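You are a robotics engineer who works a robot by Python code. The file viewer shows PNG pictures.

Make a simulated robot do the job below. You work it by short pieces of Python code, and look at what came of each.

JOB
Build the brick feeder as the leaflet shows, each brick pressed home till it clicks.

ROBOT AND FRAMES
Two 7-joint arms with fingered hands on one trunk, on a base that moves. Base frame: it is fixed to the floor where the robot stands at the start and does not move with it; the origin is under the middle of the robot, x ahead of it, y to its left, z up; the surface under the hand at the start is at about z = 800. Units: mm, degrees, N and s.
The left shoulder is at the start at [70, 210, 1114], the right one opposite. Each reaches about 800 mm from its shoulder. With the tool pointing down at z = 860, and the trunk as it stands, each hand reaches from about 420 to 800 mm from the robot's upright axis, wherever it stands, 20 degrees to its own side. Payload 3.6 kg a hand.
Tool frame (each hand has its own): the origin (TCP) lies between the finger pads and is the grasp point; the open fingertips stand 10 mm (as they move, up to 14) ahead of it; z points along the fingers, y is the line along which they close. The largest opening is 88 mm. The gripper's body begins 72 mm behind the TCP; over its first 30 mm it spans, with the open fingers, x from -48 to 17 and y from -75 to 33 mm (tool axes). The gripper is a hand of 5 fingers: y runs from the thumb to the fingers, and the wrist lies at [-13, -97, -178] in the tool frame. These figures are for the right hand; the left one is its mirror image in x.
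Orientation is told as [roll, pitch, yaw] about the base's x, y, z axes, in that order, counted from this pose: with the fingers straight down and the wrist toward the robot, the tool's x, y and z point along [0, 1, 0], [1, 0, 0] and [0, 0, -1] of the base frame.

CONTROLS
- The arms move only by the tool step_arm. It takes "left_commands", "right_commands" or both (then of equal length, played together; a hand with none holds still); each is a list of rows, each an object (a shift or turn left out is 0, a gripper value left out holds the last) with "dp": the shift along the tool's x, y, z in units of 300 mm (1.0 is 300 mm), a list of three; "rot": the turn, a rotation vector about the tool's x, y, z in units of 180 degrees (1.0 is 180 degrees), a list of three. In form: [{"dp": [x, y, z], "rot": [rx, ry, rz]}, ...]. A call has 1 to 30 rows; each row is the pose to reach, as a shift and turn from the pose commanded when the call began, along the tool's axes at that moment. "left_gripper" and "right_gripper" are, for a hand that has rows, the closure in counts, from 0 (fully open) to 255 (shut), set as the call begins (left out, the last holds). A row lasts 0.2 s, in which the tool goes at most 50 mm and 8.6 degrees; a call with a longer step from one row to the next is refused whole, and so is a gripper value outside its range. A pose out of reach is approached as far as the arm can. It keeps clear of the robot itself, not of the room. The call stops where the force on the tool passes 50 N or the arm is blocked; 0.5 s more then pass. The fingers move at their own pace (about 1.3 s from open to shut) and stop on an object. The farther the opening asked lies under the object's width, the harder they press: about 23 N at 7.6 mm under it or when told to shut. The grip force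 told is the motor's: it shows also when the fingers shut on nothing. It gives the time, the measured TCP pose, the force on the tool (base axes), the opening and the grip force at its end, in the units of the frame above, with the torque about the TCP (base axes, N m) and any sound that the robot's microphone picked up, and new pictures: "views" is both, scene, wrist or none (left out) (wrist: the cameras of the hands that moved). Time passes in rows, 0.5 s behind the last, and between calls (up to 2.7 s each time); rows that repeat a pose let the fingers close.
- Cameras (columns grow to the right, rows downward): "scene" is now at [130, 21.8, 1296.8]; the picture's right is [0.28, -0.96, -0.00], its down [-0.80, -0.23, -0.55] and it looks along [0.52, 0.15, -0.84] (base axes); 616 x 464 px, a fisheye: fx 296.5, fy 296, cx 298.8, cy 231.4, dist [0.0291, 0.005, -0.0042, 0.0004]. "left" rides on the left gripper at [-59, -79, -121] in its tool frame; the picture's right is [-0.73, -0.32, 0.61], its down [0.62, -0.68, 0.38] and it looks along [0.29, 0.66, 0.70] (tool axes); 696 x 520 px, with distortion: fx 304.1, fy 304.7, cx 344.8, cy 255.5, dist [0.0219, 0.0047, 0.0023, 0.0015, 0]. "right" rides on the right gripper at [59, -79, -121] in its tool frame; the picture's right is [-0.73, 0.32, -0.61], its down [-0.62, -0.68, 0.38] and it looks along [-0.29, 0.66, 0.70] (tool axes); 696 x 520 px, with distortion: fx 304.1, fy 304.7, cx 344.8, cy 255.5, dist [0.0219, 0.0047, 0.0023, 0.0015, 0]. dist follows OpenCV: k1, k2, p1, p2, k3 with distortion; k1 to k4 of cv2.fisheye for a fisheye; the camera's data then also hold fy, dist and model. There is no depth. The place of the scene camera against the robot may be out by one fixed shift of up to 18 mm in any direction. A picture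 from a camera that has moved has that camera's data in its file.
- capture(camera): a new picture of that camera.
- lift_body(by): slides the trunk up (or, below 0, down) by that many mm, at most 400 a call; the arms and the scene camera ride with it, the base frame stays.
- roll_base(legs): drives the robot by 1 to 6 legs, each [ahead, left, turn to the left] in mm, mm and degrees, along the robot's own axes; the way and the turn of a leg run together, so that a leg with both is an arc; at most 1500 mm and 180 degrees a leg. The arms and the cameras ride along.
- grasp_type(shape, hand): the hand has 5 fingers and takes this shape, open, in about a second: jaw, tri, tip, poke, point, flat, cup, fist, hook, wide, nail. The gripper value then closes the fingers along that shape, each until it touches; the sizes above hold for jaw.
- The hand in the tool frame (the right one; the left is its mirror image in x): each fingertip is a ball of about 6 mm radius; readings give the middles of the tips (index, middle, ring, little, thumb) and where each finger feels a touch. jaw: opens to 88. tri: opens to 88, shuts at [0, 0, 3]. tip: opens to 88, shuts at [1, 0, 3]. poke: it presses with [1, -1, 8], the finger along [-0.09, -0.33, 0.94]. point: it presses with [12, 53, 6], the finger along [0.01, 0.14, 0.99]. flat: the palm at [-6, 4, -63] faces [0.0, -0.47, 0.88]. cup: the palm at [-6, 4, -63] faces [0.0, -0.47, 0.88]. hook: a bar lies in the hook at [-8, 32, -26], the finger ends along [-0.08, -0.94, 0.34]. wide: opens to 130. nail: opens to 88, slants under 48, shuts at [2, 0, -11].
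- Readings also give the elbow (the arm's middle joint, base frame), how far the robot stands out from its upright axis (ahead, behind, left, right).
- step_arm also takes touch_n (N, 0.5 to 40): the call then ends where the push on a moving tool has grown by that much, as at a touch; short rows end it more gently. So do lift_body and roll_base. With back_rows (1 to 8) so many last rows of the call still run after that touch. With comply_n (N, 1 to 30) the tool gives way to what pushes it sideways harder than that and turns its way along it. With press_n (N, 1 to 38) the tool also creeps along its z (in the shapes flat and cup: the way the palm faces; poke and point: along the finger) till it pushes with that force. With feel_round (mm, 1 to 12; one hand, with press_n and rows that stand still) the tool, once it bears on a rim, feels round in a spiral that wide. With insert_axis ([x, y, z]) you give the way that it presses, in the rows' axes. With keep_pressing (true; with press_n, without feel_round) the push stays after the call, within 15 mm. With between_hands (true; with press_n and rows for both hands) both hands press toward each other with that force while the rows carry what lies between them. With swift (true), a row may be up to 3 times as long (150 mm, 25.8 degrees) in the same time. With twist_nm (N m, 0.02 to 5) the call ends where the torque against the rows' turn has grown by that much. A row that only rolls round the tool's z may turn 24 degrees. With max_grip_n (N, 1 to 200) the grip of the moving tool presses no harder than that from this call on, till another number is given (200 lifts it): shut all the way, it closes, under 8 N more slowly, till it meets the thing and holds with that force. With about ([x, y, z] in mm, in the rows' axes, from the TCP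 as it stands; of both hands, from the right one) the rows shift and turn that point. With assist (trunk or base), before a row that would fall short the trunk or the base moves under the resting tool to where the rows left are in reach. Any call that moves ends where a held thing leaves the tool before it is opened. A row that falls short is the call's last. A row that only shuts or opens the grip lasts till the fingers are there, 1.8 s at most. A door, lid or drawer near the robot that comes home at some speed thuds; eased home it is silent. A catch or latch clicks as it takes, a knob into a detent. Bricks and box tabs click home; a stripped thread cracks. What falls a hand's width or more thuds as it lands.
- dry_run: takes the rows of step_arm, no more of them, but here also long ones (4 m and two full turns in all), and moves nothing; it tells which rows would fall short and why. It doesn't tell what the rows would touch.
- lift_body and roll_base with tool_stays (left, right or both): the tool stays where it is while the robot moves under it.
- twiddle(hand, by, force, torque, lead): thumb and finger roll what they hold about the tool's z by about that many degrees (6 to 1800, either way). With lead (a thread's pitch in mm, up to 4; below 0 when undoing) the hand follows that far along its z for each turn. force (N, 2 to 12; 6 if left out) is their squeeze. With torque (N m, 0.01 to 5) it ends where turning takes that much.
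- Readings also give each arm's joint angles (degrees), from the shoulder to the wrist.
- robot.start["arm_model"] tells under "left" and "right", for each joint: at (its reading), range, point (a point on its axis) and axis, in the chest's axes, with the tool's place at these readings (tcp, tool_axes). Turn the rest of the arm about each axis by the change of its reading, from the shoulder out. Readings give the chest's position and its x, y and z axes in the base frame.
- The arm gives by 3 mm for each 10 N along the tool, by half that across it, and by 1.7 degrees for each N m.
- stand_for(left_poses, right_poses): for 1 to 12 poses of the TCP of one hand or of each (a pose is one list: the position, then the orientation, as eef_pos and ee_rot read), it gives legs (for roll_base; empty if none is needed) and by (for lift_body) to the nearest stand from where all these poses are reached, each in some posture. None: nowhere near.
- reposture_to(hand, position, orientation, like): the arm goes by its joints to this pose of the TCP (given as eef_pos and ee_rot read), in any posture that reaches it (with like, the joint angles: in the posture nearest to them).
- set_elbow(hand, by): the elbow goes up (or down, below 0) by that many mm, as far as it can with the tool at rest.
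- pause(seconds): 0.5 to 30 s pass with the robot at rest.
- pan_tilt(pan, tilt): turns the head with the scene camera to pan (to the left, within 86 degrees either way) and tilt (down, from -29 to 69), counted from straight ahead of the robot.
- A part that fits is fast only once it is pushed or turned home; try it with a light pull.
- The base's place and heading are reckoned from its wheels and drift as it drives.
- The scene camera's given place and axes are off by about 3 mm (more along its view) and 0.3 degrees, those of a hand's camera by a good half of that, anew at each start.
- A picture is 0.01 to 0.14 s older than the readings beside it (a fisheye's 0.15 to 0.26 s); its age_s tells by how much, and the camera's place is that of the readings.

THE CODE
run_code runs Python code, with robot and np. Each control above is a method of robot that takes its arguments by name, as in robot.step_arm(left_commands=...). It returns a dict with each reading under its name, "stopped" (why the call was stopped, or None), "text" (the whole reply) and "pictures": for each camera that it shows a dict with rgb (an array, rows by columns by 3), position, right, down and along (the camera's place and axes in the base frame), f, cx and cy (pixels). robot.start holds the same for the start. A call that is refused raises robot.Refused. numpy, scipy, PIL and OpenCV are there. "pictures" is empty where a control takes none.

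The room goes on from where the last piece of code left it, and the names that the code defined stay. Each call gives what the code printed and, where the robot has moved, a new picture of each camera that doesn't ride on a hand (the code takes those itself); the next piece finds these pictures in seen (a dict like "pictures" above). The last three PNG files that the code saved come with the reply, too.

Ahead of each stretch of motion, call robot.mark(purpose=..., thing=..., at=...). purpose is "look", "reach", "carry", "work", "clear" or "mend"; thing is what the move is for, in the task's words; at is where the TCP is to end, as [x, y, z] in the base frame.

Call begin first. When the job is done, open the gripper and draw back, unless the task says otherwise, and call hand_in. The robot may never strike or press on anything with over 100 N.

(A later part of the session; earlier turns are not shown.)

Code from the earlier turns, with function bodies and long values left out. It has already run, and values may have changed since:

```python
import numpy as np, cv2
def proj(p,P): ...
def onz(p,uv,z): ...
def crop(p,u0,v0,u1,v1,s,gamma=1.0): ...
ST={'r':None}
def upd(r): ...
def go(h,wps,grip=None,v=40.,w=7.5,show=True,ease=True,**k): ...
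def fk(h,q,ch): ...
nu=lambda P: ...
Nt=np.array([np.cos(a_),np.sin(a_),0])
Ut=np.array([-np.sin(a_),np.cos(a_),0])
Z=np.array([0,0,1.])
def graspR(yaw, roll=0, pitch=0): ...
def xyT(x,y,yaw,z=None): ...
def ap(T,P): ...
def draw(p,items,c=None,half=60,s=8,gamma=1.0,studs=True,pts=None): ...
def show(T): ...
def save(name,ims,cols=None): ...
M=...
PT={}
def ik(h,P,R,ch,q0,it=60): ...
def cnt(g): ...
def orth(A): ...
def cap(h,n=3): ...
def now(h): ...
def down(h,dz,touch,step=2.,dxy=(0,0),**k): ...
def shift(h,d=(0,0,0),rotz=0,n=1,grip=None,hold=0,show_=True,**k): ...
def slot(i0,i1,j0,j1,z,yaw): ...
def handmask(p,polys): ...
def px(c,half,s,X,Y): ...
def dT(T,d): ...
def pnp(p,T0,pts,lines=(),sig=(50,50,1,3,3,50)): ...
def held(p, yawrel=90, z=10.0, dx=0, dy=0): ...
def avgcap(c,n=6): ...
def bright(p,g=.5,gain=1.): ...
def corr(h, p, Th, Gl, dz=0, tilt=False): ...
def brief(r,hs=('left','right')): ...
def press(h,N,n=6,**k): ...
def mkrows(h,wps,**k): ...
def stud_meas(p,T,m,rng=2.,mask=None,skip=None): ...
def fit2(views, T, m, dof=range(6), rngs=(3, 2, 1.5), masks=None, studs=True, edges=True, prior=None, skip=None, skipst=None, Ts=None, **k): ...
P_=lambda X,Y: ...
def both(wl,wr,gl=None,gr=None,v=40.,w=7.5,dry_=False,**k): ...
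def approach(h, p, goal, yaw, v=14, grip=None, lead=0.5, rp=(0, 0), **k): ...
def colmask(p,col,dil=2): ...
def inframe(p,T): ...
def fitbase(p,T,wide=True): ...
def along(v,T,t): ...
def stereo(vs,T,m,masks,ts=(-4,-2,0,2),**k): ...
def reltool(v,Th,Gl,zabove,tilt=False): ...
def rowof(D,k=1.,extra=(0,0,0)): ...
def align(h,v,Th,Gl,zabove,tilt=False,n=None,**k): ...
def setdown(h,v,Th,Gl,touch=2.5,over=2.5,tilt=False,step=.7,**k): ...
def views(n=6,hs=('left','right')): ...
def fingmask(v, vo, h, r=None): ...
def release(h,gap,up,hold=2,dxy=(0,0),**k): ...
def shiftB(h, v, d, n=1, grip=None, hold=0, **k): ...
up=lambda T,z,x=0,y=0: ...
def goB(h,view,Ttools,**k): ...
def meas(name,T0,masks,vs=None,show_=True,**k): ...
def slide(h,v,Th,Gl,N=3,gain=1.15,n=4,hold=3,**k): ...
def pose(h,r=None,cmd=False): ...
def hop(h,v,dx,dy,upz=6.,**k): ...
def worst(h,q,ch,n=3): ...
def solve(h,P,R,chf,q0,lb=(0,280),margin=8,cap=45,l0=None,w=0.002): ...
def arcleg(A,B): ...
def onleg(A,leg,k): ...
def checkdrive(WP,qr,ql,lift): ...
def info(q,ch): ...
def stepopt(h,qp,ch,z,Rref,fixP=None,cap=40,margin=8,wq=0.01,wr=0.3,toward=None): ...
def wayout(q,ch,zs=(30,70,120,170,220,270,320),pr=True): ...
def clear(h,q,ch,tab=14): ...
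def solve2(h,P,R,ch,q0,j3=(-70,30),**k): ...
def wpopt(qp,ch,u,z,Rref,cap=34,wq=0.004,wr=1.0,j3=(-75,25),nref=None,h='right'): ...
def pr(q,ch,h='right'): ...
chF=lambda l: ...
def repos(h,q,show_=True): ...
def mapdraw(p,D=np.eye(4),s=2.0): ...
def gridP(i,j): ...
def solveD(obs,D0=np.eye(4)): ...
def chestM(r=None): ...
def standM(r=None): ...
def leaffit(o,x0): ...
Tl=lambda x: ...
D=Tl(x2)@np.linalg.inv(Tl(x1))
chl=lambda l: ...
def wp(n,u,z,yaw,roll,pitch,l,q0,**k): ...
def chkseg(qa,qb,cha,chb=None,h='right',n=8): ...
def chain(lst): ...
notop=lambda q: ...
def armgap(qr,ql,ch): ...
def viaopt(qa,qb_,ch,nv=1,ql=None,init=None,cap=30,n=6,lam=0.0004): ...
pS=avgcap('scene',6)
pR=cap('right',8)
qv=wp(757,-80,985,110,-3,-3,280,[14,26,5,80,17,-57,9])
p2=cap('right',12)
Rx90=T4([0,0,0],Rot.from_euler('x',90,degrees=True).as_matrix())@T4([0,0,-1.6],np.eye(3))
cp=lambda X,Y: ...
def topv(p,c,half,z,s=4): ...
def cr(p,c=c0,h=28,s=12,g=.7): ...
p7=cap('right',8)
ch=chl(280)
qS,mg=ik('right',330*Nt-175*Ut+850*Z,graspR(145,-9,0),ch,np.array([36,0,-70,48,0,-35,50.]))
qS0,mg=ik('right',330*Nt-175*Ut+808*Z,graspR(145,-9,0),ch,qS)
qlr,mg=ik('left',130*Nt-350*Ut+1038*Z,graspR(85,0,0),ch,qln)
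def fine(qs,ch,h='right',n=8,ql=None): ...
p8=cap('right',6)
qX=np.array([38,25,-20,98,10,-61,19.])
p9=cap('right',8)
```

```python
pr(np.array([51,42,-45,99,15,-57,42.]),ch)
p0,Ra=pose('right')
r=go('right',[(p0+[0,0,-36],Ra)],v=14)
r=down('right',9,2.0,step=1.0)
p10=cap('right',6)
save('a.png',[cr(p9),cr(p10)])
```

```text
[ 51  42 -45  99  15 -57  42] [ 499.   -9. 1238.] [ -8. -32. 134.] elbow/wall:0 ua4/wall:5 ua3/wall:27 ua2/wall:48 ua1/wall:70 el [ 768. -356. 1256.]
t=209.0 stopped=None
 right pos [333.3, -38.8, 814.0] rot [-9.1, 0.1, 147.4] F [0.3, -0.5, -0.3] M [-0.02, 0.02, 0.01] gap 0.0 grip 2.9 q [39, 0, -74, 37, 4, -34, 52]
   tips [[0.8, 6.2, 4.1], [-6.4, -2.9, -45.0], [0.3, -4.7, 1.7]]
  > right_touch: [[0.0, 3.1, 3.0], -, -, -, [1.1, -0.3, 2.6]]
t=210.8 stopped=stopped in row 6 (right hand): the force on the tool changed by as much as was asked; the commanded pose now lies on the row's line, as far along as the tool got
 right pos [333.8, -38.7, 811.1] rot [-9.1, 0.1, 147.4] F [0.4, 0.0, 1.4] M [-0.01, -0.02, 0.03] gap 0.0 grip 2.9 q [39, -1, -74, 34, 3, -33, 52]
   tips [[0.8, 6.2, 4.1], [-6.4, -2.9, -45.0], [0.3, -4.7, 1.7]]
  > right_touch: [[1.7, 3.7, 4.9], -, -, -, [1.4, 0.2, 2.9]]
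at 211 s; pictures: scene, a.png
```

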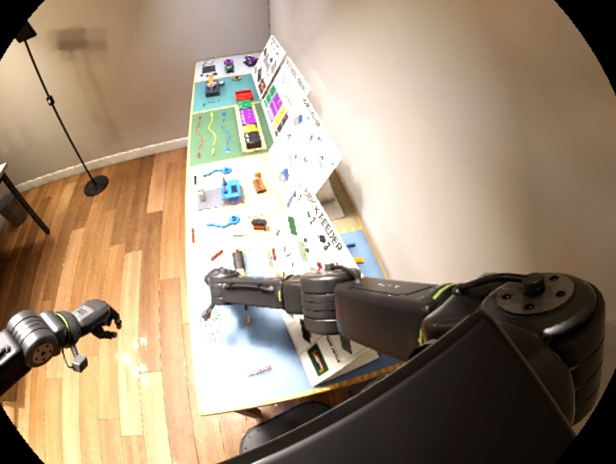

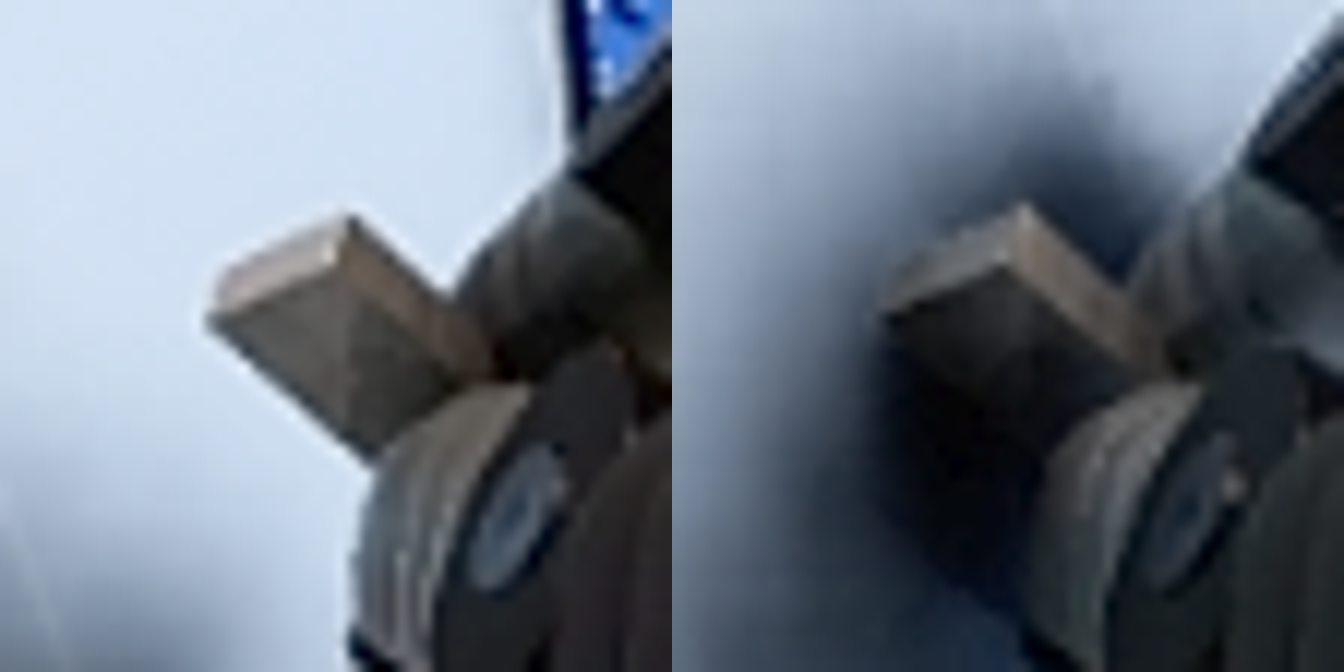

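```python
robot.mark(purpose='clear',thing='white 1x4 tile',at=[333.,-39.,850.])
r=release('right',20,38,hold=3)
p11=cap('right',8)
Tg=xyT(*ap(p10['tool'],[2,0,3])[:2],147.4-90,798+3.9)
Ts,e=fit2([p11],Tg@Rx90,M['tile'],dof=(0,1,5),rngs=(5,3,2),studs=False,inner=True); print(show(Tg),show(Ts@np.linalg.inv(Rx90)),e)
save('a.png',[draw(p11,[(Ts,M['tile'])],half=50,s=10,gamma=.7)])
```

```text
t=214.1 stopped=None
 right pos [332.9, -38.3, 849.5] rot [-9.1, 0.1, 147.4] F [-0.4, 0.2, 0.6] M [-0.03, 0.04, -0.02] gap 21.1 grip 0.1 q [39, 6, -72, 52, 6, -44, 50]
   tips [[-0.5, 15.7, 2.8], [-8.5, -2.9, -39.9], [0.3, -16.6, 2.0]]
[329.43 -42.27 801.9    0.     0.    57.4 ] [330.35 -41.36 801.9    0.     0.    56.07] (0.39, 77)
at 214 s; pictures: scene, a.png
```

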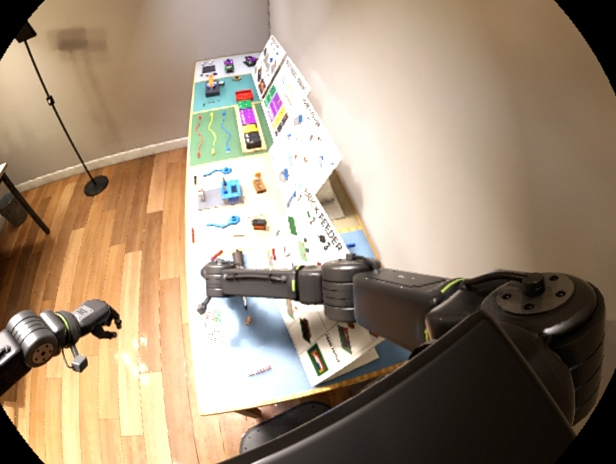

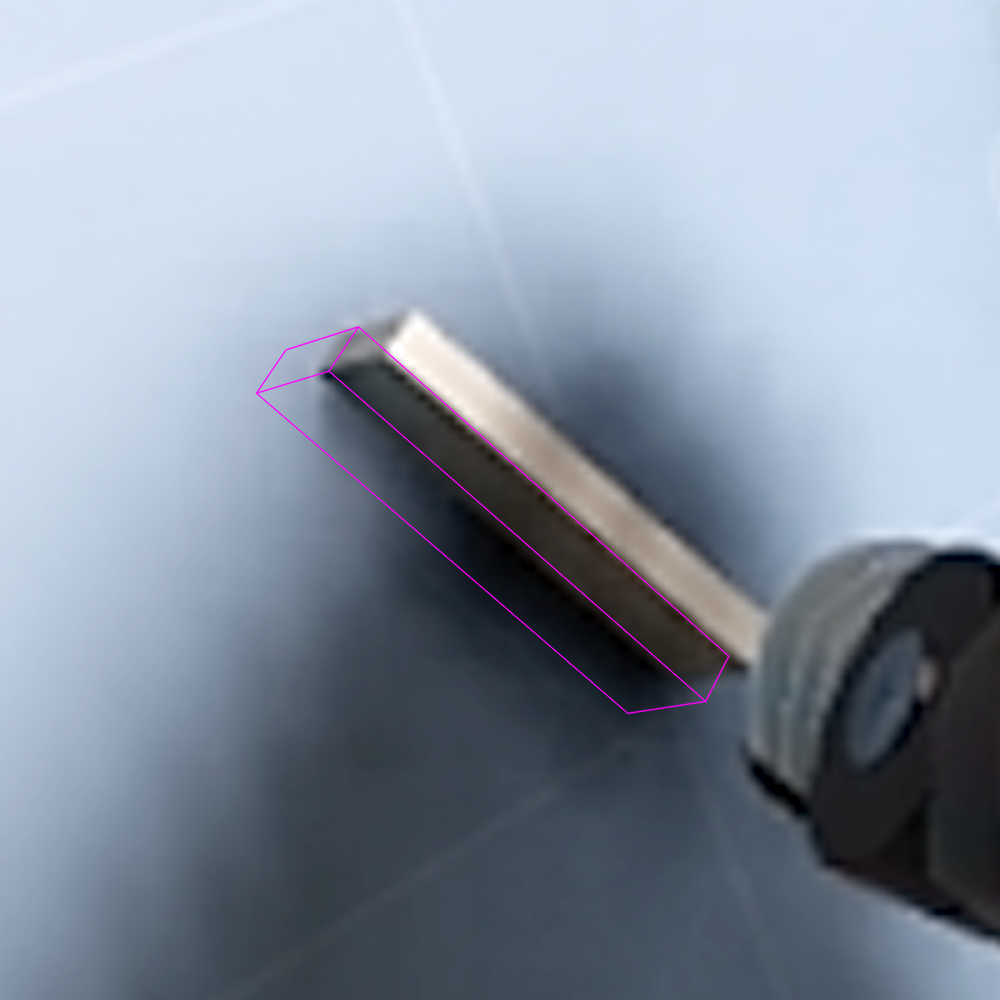

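```python
cp=lambda X,Y,c=proj(p11,ap(Ts,[0,0,1.6])).ravel():px(c,50,10,X,Y)
Tg=xyT(331,-36,57,798+3.9)
Ts,e=fit2([p11],Tg@Rx90,M['tile'],dof=(0,1,5),rngs=(3,2,1.5),studs=False,inner=True,masks=[fingmask(p11,p11,'right')]); TtileS=Ts@np.linalg.inv(Rx90); print(show(TtileS),e)
TtileMap=np.linalg.inv(D)@TtileS; print(show(TtileMap),nu(TtileMap[:3,3]))
save('a.png',[draw(p11,[(Ts,M['tile'])],half=50,s=8,gamma=.7)])
def swiv(q,ch,dq3):
    pts,axs,t,R=fk('right',q,ch); q=np.array(q,float)
    for k in range(5):
        J=np.zeros((6,7)); pts,axs,t1,R1=fk('right',q,ch)
        for i in range(7): J[:3,i]=np.cross(axs[i],t1-pts[i])/300; J[3:,i]=axs[i]
        nv=np.linalg.svd(J)[2][-1]; q=q+nv/nv[2]*dq3/5
        q,_=ik('right',t,R,ch,q)
    return q
print(swiv(qX,ch,-25).round())
qO=wp(749,-159,809,96.8,-4,0,280,[9,23,-5,58,-2,-38,40]); pr(qO,ch)
qOh=wp(752,-150,860,100,-4,0,280,[7,24,0,70,0,-48,35]); pr(qOh,ch)
qcur=np.array(ST['r']['right_joint angles'])
def segc(a,b,n=10): return np.min([clear('right',a+k*(b-a),ch)[0].reshape(4,-1)[:3].min(1) for k in np.linspace(0,1,n+1)[1:-1]],0)
qv2=wp(742,-95,1030,110,-3,-8,280,[10,24,12,92,15,-63,8]); pr(qv2,ch); print(segc(qv2,qOh),segc(qv2,qO))
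for q in ([38,25,-20,98,10,-61,19],[43,23,-25,79,10,-52,22],[45,17,-18,84,10,-55,18],[45,14,-12,88,5,-56,15],[42,12,-15,92,0,-56,20]):
    q=np.array(q,float); qd_=swiv(q,ch,-25); pr(q,ch); print(segc(qcur,q).round(),segc(q,qv2).round(),segc(q,qv).round(),'dev',qd_.round(),clear('right',qd_,ch)[0].reshape(4,-1)[2].min().round())
```

```text
[328.89 -37.42 801.9    0.     0.    57.24] (0.13, 82)
[366.77 -31.88 801.9    0.     0.    54.61] [[ 325. -173.]]
[ 79.  51. -86.  98.  17. -50.  70.]
     [  6  24  -4  61  -1 -38  38] [ 750. -158.  805.] [-4.  0. 97.] elbow/wall:29 elbow/LF1:31 h7/wall:31 h12/wall:32 fa0/LF1:34 el [ 739. -511. 1116.]
     [  3  23   5  73   4 -46  24] [ 754. -149.  856.] [ -4.   0. 100.] elbow/wall:28 h7/wall:28 h12/wall:29 ua4/wall:33 h4/wall:34 el [ 741. -525. 1112.]
     [  9  23  16  95  14 -64   4] [ 744.  -94. 1026.] [ -3.  -8. 110.] elbow/wall:28 wrA/wall:29 elbow/LF1:29 fa0/wall:33 ua4/wall:33 el [ 740. -499. 1121.]
[13.42 73.96 28.11] [ 9.18 72.68 28.81]
     [ 38  25 -20  98  10 -61  19] [ 498.   -8. 1230.] [ -7. -31. 133.] elbow/LF1:62 elbow/wall:66 ua4/wall:71 ua4/LF1:75 ua3/wall:81 el [ 703. -379. 1187.]
[ 34. 268.  78.] [24. 54. 33.] [40. 28. 21.] dev [ 79.  51. -86.  98.  17. -50.  70.] -24.0
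     [ 43  23 -25  79  10 -52  22] [ 499.   39. 1168.] [ -5. -27. 129.] elbow/LF1:71 elbow/wall:83 ua4/LF1:84 ua4/wall:88 ua3/wall:95 el [ 686. -363. 1201.]
[ 40. 234.  93.] [21. 49. 35.] [22. 21. 22.] dev [ 69.  41. -77.  79.  19. -44.  61.] 18.0
     [ 45  17 -18  84  10 -55  18] [ 464.   35. 1240.] [  1. -33. 129.] elbow/LF1:68 ua4/LF1:81 elbow/wall:113 ua3/LF1:113 fa0/LF1:117 el [ 656. -357. 1203.]
[ 43. 284. 121.] [16. 51. 38.] [31. 24. 25.] dev [ 75.  42. -77.  84.  20. -44.  66.] 18.0
     [ 45  14 -12  88   5 -56  15] [ 479.   38. 1285.] [ -0. -38. 126.] elbow/LF1:66 ua4/LF1:79 ua3/LF1:112 elbow/wall:126 fa0/LF1:126 el [ 643. -358. 1201.]
[ 44. 290. 132.] [13. 51. 39.] [28. 23. 26.] dev [ 77.  44. -75.  88.  15. -48.  69.] 6.0
     [ 42  12 -15  92   0 -56  20] [ 448.   17. 1275.] [  1. -40. 126.] elbow/LF1:53 ua4/LF1:66 ua3/LF1:101 fa0/LF1:116 fa1/LF1:133 el [ 634. -370. 1187.]
[ 44. 294. 135.] [ 9. 52. 39.] [22. 28. 27.] dev [ 72.  41. -71.  92.   9. -52.  71.] 19.0
at 214 s; pictures: a.png
```

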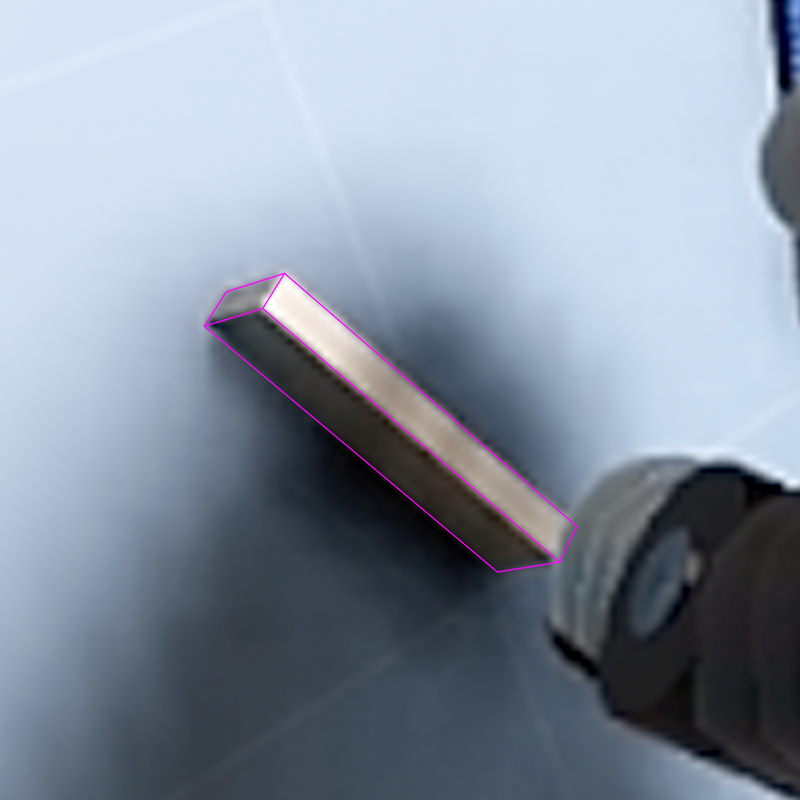

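```python
Di=np.linalg.inv(D)
def nuz(p,X,Y,s,z=802): 
    P=onz(p,np.array([(X+.5)/s-.5,(Y+.5)/s-.5]),z); return nu(ap(Di,P))[0]
print('LF1 plate corner',nuz(pR,188,810,2),nuz(pR,62,1038,2),'gusset foot',nuz(pR,35,1022,2),nuz(pR,0,1012,2))
print('LF2 plate',nuz(pR,150,655,2),nuz(pR,455,775,2),'gusset',nuz(pR,335,602,2),nuz(pR,485,668,2))
print('LF2 in p2',nuz(p2,590,498,2),nuz(p2,643,358,2),nuz(p2,320,10,2))
save('a.png',[crop(pR,0,330,200,520,5,.6)])
save('b.png',[crop(pS,290,280,430,400,8,1.0)])
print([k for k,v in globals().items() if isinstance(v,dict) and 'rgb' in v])
```

```text
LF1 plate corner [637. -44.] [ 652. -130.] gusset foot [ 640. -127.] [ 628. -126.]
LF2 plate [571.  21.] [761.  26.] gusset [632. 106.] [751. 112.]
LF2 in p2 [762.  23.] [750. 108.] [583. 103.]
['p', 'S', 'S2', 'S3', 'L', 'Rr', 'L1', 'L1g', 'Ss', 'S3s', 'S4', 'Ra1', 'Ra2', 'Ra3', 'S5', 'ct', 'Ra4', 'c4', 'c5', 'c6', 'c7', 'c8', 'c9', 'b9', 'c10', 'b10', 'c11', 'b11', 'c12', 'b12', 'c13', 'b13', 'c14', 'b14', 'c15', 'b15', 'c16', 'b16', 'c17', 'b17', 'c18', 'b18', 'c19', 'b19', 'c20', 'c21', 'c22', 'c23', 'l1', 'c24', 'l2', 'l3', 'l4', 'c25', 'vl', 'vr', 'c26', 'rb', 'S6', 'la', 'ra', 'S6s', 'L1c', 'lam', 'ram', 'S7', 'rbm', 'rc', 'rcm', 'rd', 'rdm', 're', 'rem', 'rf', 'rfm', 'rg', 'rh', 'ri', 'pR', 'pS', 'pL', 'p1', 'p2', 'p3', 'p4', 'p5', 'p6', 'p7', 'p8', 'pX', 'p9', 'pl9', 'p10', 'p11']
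at 214 s; pictures: a.png, b.png
```

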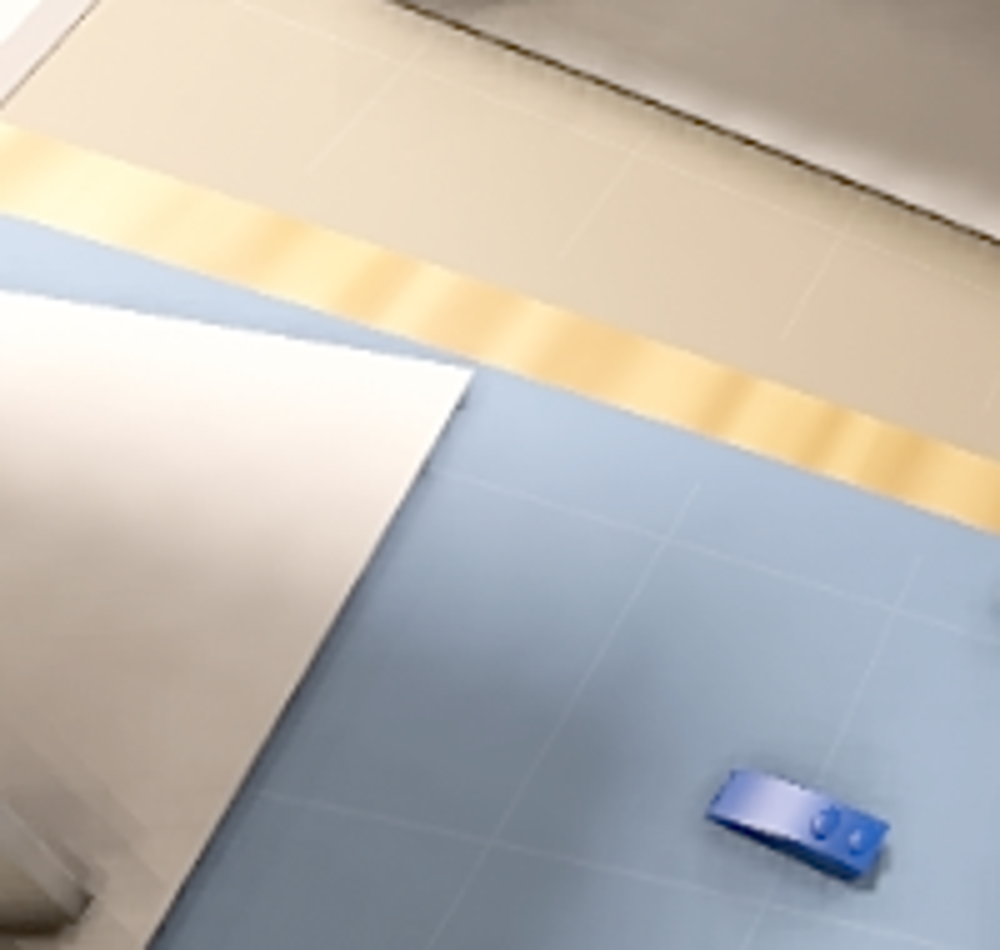

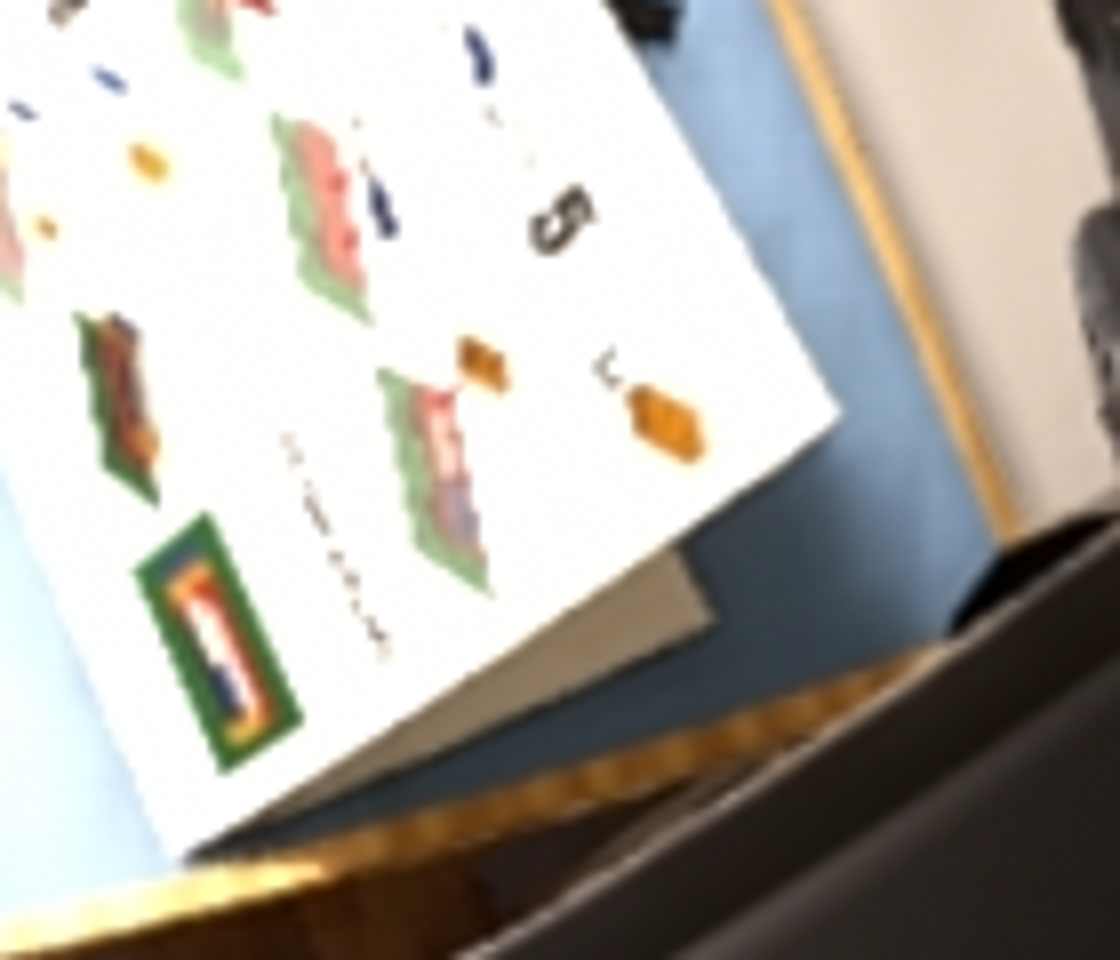

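```python
qX2=np.array([43,19,-17,89,10,-57,18.]); pr(qX2,ch); print(segc(qcur,qX2,14).round(),segc(qX2,qv,20).round())
qOh=wp(756,-140,872,108,-4,0,280,[7,24,0,70,0,-48,25]); pr(qOh,ch); print(segc(qv,qOh,14).round(),segc(qOh,qO).round())
```

```text
[ 43  19 -17  89  10 -57  18] [ 479.   25. 1249.] [ -0. -34. 129.] elbow/LF1:64 ua4/LF1:77 elbow/wall:100 ua4/wall:105 ua3/LF1:109 el [ 668. -363. 1197.]
[ 42. 284. 107.] [34. 25. 20.]
     [  4  24   7  73  13 -45  10] [ 758. -139.  868.] [ -4.   0. 108.] elbow/wall:21 wrA/wall:21 fa0/wall:24 h7/wall:25 h12/wall:26 el [ 747. -519. 1116.]
[31. 74. 16.] [ 32. 151.  22.]
at 214 s; pictures: none, as the robot has not moved
```

```python
robot.mark(purpose='reach',thing='orange 2x4 brick',at=[705.,158.,811.])
r=repos('right',qX2); qa1=np.array(r['right_joint angles']); pr(qa1,chestM()); c_=segc(qa1,qv,20); print(c_.round())
if c_.min()>12:
    r=repos('right',qv); qa2=np.array(r['right_joint angles']); pr(qa2,chestM()); c_=segc(qa2,qOh,14); print(c_.round())
    if c_.min()>10:
        r=repos('right',qOh); pr(np.array(r['right_joint angles']),chestM())
        pO=cap('right',8)
        TO,e=fit2([pO],up(D@PT['orange'],-1),M['orange'],dof=(0,1,5),rngs=(8,5,3,2)); TO,e=fit2([pO],TO,M['orange'],dof=(0,1,2,5),rngs=(2,1.5,1.5)); print(show(TO),e,pO['tool'][:3,3])
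        save('a.png',[mapdraw(pO,D,1.5)]); save('b.png',[draw(pO,[(TO,M['orange'])],half=60,s=8)])
```

```text
t=216.3 stopped=None
 right pos [380.9, 203.5, 1252.2] rot [-0.9, -33.7, 131.5] F [-0.3, 0.9, 0.4] M [0.02, -0.01, 0.02] gap 21.1 grip 0.0 q [58, 40, -51, 90, 17, -52, 49]
   tips [[-0.5, 15.7, 2.8], [-8.5, -2.9, -39.9], [0.3, -16.6, 2.0]]
   asked [ 43  19 -17  89  10 -57  18]
     [ 58  40 -51  90  17 -52  49] [ 478.   20. 1254.] [ -1. -34. 129.] elbow/wall:19 ua4/wall:24 ua3/wall:42 ua2/wall:61 ua1/wall:79 el [ 750. -338. 1280.]
[46. 22. 16.]
t=219.1 stopped=None
 right pos [677.7, 233.3, 987.2] rot [-3.1, -3.1, 112.6] F [-0.5, -0.6, -0.6] M [0.01, 0.02, 0.0] gap 21.1 grip 0.0 q [12, 28, 10, 83, 18, -60, 6]
   tips [[-0.5, 15.7, 2.8], [-8.5, -2.9, -39.9], [0.3, -16.6, 2.0]]
   asked [ 13  27  10  82  18 -60   5]
     [ 12  28  10  83  18 -60   6] [756. -81. 990.] [ -3.  -3. 110.] elbow/wall:14 wrA/wall:17 fa0/wall:18 ua4/wall:19 fa1/wall:20 el [ 755. -480. 1139.]
[31. 74. 14.]
t=220.2 stopped=None
 right pos [702.4, 180.2, 872.6] rot [-4.2, -0.2, 110.7] F [-0.8, -0.5, -0.4] M [-0.01, 0.0, -0.01] gap 21.0 grip 0.0 q [4, 23, 8, 74, 13, -46, 9]
   tips [[-0.5, 15.7, 2.8], [-8.5, -2.9, -39.9], [0.3, -16.6, 2.0]]
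   asked [  4  24   7  73  13 -45  10]
     [  4  23   8  74  13 -46   9] [ 758. -139.  876.] [ -4.  -0. 108.] wrA/wall:22 elbow/wall:24 h7/wall:25 h12/wall:26 fa0/wall:27 el [ 745. -521. 1119.]
[701.89 158.12 796.93   0.     0.    10.  ] (0.1, 120) [701.06 180.16 872.67]
at 220 s; pictures: scene, a.png, b.png
```

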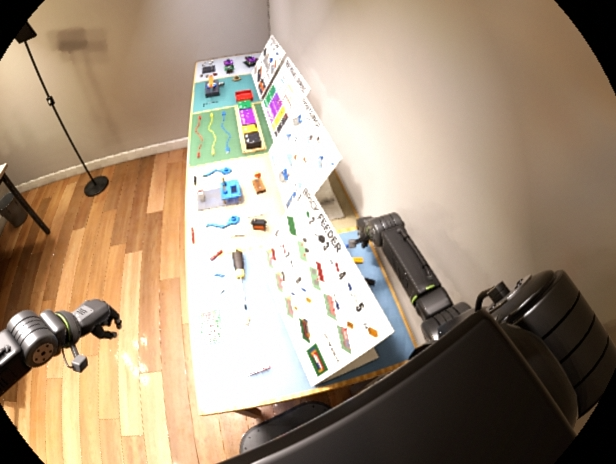

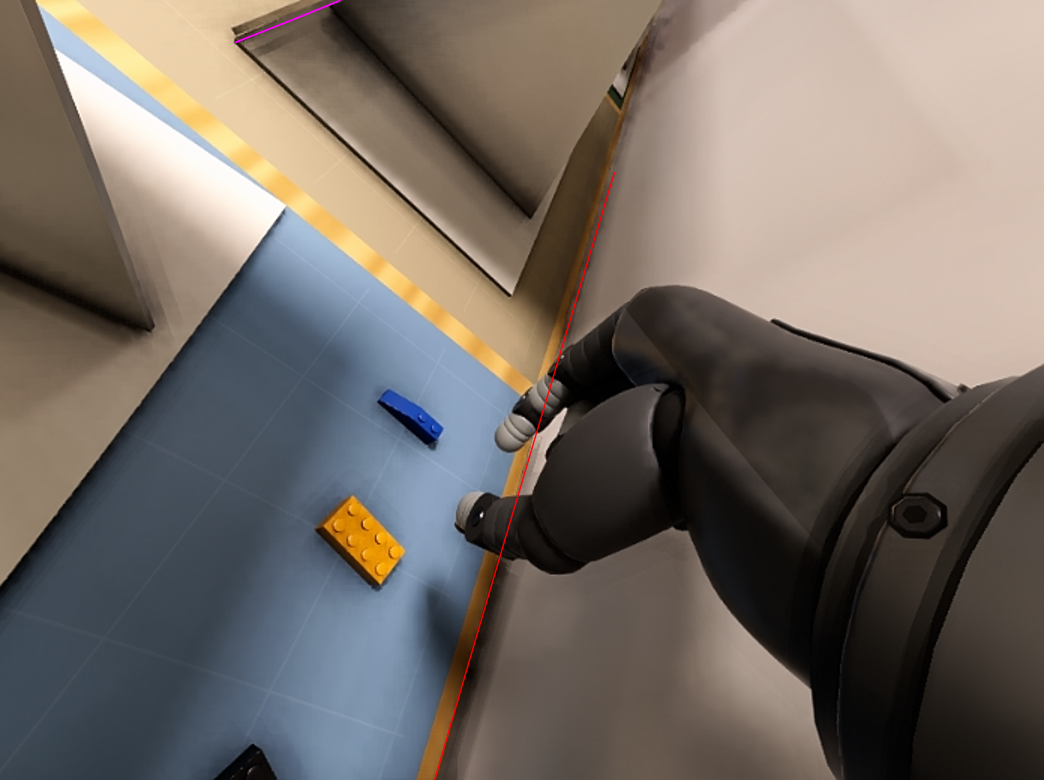

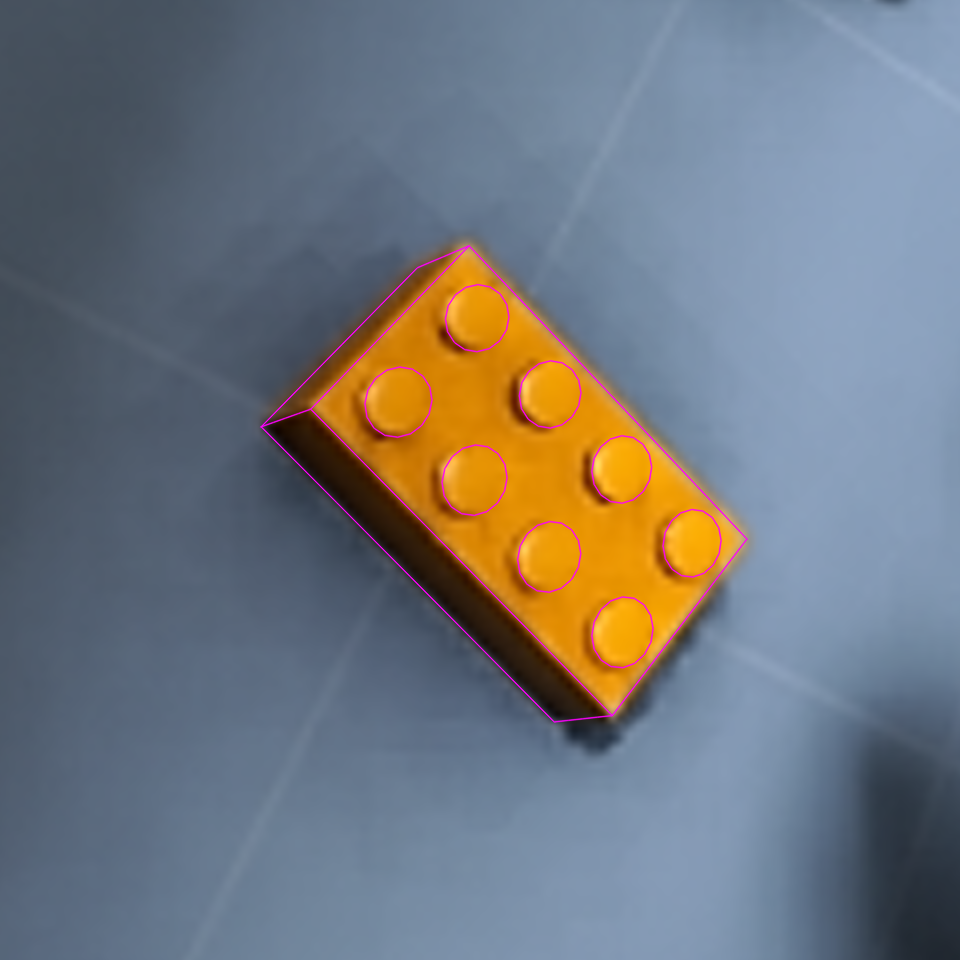

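```python
goal=ap(TO,[0,0,18.]); 
r=approach('right',pO,goal,100.0,v=14,grip=cnt(30),rp=(-4,0),lead=.6,max_grip_n=7)
pr(np.array(r['right_joint angles']),chestM())
pO2=cap('right',6)
TO2,e=fit2([pO2],TO,M['orange'],dof=(0,1,5),rngs=(4,3,2),masks=[fingmask(pO2,pO2,'right')]); TO2,e=fit2([pO2],TO2,M['orange'],dof=(0,1,2,5),rngs=(2,1.5),masks=[fingmask(pO2,pO2,'right')]); print(show(TO2),e); print('tool in brick',show(np.linalg.inv(TO2)@pO2['tool']))
save('b.png',[draw(pO2,[(TO2,M['orange'])],half=70,s=7,gamma=.7)])
```

```text
t=222.2 stopped=None
 right pos [703.6, 158.8, 815.5] rot [-3.8, 0.1, 99.9] F [-1.2, -0.1, -0.5] M [0.01, -0.03, 0.0] gap 30.1 grip 0.1 q [6, 15, 12, 64, -3, -39, 22]
   tips [[0.3, 20.8, 2.7], [-8.5, -2.9, -39.9], [0.0, -22.0, 2.1]]
     [  6  15  12  64  -3 -39  22] [ 748. -159.  817.] [-4.  0. 97.] fa0/LF1:5 elbow/LF1:9 fa1/LF1:12 fa2/LF1:19 ua4/LF1:22 el [ 704. -523. 1106.]
[702.38 158.27 797.62   0.     0.    10.24] (0.1, 107)
tool in brick [  -0.32   -0.12   17.26 -179.88    3.88  179.81]
at 222 s; pictures: scene, b.png
```

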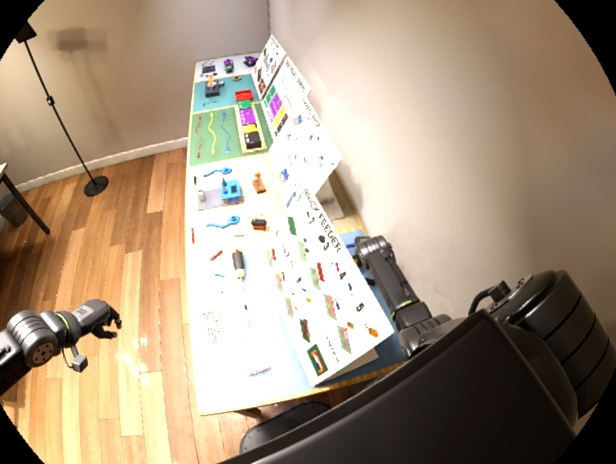

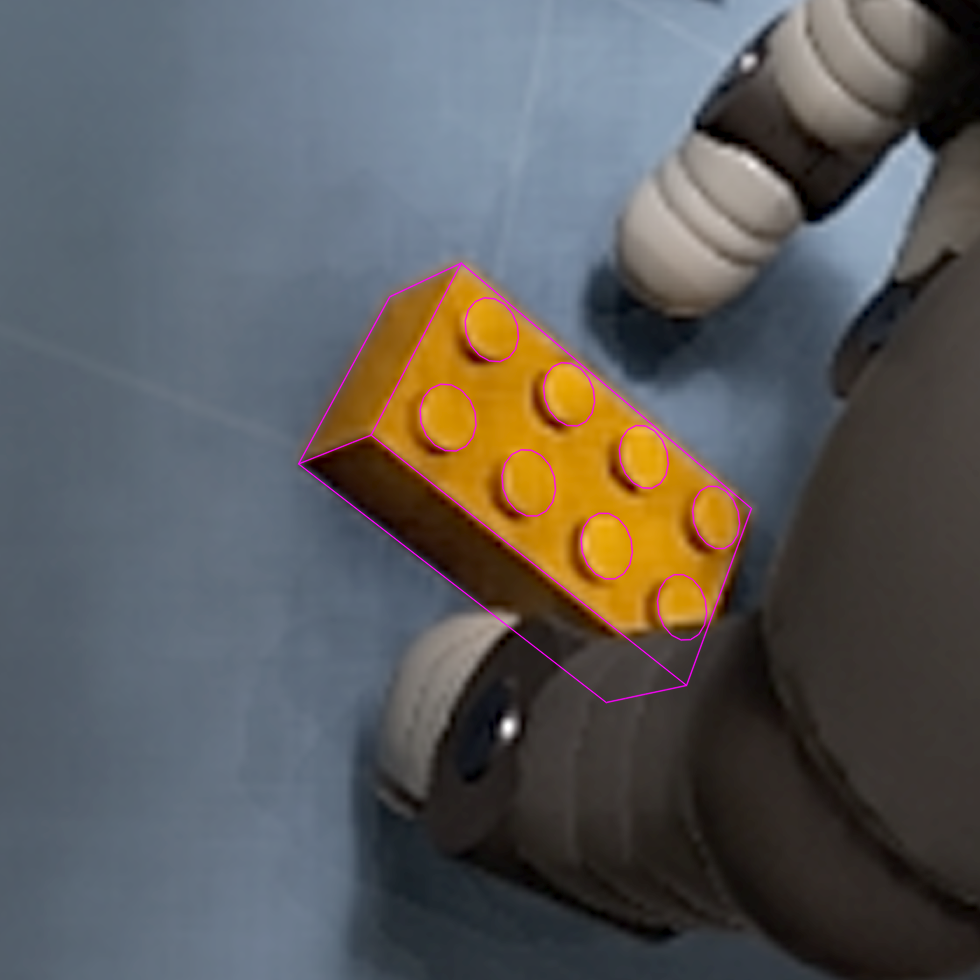

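```python
p0,Ra=pose('right')
r=upd(robot.reposture_to(hand='right',position=[float(x) for x in p0+[0.2,0.2,-4.6]],orientation=[float(x) for x in ST['r']['right_ee_rot']],like=[float(x) for x in qO])); brief(r,('right',))
pr(np.array(r['right_joint angles']),chestM())
pO3=cap('right',4); TO3,e=fit2([pO3],TO2,M['orange'],dof=(0,1,2,5),rngs=(3,2,1.5),masks=[fingmask(pO3,pO3,'right')]); tb=show(np.linalg.inv(TO3)@pO3['tool']); print('tool in brick',tb,e)
if abs(tb[0])<3 and abs(tb[1])<3 and 11<tb[2]<13.8:
    r=upd(robot.step_arm(right_commands=[{'dp':[0,0,0]}],right_gripper=255,max_grip_n=7)); brief(r,('right',))
    pO4=cap('right',6); TO4,e=fit2([pO4],TO3,M['orange'],rngs=(3,2,1.5),masks=[fingmask(pO4,pO4,'right')]); print('tool in brick',show(np.linalg.inv(TO4)@pO4['tool']),e)
    save('b.png',[draw(pO4,[(TO4,M['orange'])],half=70,s=7,gamma=.7)])
```

```text
t=223.1 stopped=None
 right pos [704.0, 157.9, 810.3] rot [-3.9, 0.2, 99.9] F [-0.2, -0.8, -0.5] M [-0.02, 0.02, 0.01] gap 30.1 grip 0.1 q [5, 23, -2, 63, -1, -39, 36]
   tips [[0.3, 20.8, 2.7], [-8.5, -2.9, -39.9], [0.0, -22.0, 2.1]]
     [  5  23  -2  63  -1 -39  36] [ 749. -159.  812.] [-4.  0. 97.] elbow/LF1:31 elbow/wall:31 fa0/LF1:32 h7/wall:32 h12/wall:33 el [ 737. -517. 1114.]
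tool in brick [  -0.19    0.36   13.39 -179.76    3.93  179.82] (0.1, 110)
t=225.0 stopped=None
 right pos [703.6, 157.7, 810.6] rot [-3.8, 0.2, 99.9] F [0.4, -0.3, 0.5] M [-0.02, 0.01, 0.01] gap 10.6 grip 7.1 q [5, 23, -2, 63, 0, -39, 36]
   tips [[0.6, 12.0, 4.3], [-7.3, -2.9, -45.5], [0.1, -11.7, 2.5]]
  > right_mean force: [-0.06, -0.06, 0.02]
  > right_touch: [[1.0, 8.1, 3.0], -, -, -, [0.3, -6.9, 2.9]]
tool in brick [ -0.39  -1.46  13.41 178.76   3.04 178.9 ] (0.1, 75)
at 225 s; pictures: scene, b.png
```

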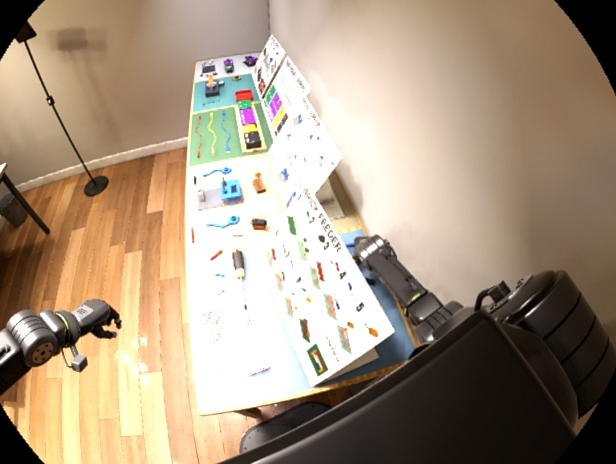

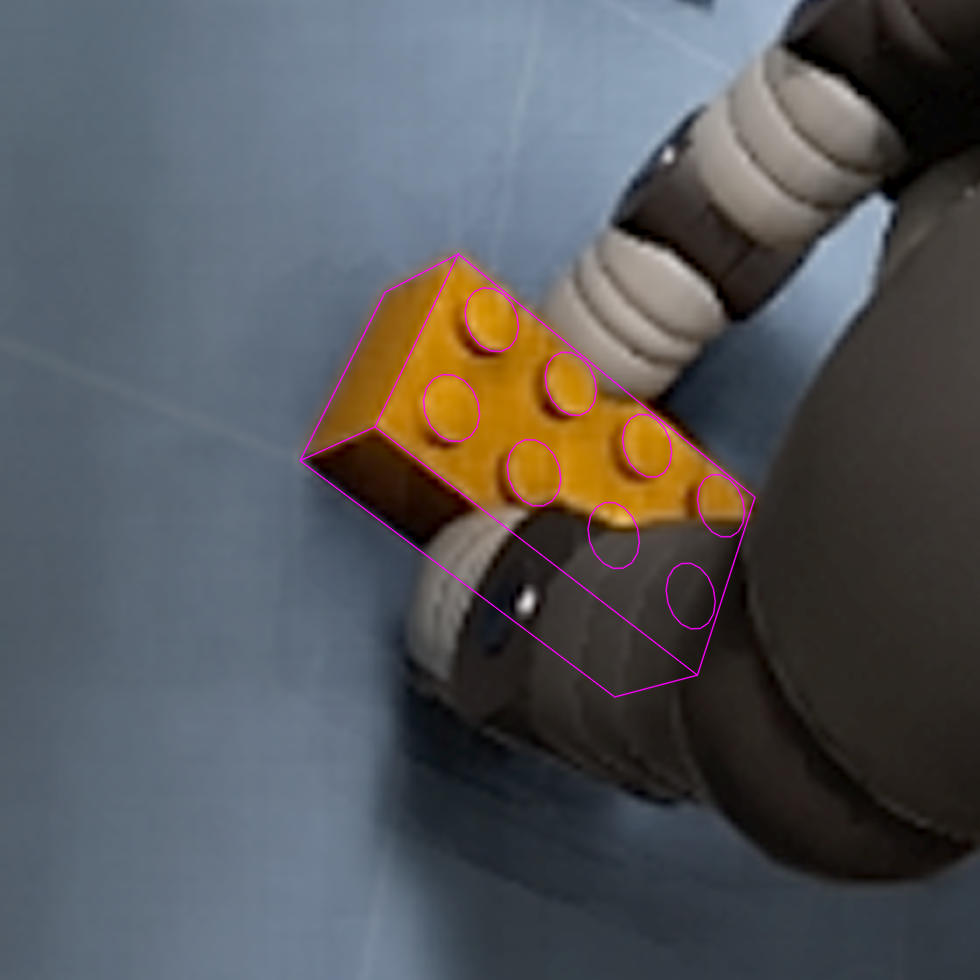

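```python
qS2,mg=ik('right',300*Nt-395*Ut+850*Z,graspR(140,-4,0),ch,np.array([0,-2,-52,80,-34,-55,42.])); print(mg); pr(qS2,ch)
qln=np.array(ST['r']['left_joint angles']); print('gap',armgap(qS2,qln,ch).min())
robot.mark(purpose='carry',thing='orange 2x4 brick',at=[float(x) for x in ap(D,300*Nt-395*Ut+810*Z)])
r=repos('right',qOh); pO5=cap('right',6)
Th=np.linalg.inv(pO4['tool'])@TO4
TO5,e=fit2([pO5],pO5['tool']@Th,M['orange'],rngs=(3,2,1.5),masks=[fingmask(pO5,pO5,'right')]); print('tool in brick',show(np.linalg.inv(TO5)@pO5['tool']),e)
save('b.png',[crop(pO4,270,270,390,370,6,.7),crop(pO5,270,270,390,370,6,.7)])
qXd=np.array([58,40,-51,90,17,-52,49.])
for q in (qXd,qX2): print(segc(qv,q,16).round(),segc(q,qS2,16).round())
fine([qXd,qS2],ch,ql=qln)
```

```text
21.51412950826009
     [ -1  -1 -51  84 -31 -59  47] [ 300. -395.  850.] [ -4.  -0. 140.] elbow/LF1:71 h8/T:80 h13/T:83 index/T:83 ua4/LF1:84 el [ 607. -596. 1086.]
gap 177.59332713980004
t=226.1 stopped=None
 right pos [703.0, 180.3, 870.4] rot [-3.9, 0.1, 110.5] F [0.3, -1.4, 0.0] M [0.02, -0.03, -0.01] gap 9.8 grip 7.3 q [4, 24, 6, 73, 13, -45, 11]
   tips [[0.6, 12.0, 4.3], [-6.9, -2.1, -49.4], [1.6, -12.1, 3.1]]
  > right_touch: [[0.5, 8.6, 4.2], -, -, -, [0.4, -7.1, 2.9]]
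   asked [  4  24   7  73  13 -45  10]
tool in brick [  -0.17   -1.97   14.02  178.03    3.21 -179.56] (0.13, 74)
[47. 20. 16.] [-21. 263.  26.]
[34. 24. 21.] [-13. 265. 106.]
  k0.12 [ 455.   -4. 1170.] LF1:elbow 123 LF2:h15 265 wall:elbow 36 T:h17 384 gap 328
  k0.25 [ 426.  -40. 1099.] LF1:elbow 81 LF2:h15 262 wall:elbow 56 T:h17 317 gap 270
  k0.38 [ 400.  -86. 1034.] LF1:elbow 41 LF2:h12 267 wall:elbow 76 T:h17 256 gap 217
  k0.50 [ 377. -140.  978.] LF1:elbow 7 LF2:h12 282 wall:elbow 94 T:h17 203 gap 175
  k0.62 [ 355. -200.  930.] LF1:elbow -17 LF2:h12 310 wall:elbow 112 T:h17 159 gap 151
  k0.75 [ 335. -263.  893.] LF1:elbow -12 LF2:h12 350 wall:ua0 128 T:h17 124 gap 149
  k0.88 [ 317. -329.  867.] LF1:elbow 26 LF2:h12 399 wall:ua0 133 T:h8 99 gap 165
  k1.00 [ 300. -395.  850.] LF1:elbow 71 LF2:h12 455 wall:ua0 138 T:h8 80 gap 177
at 226 s; pictures: scene, b.png
```

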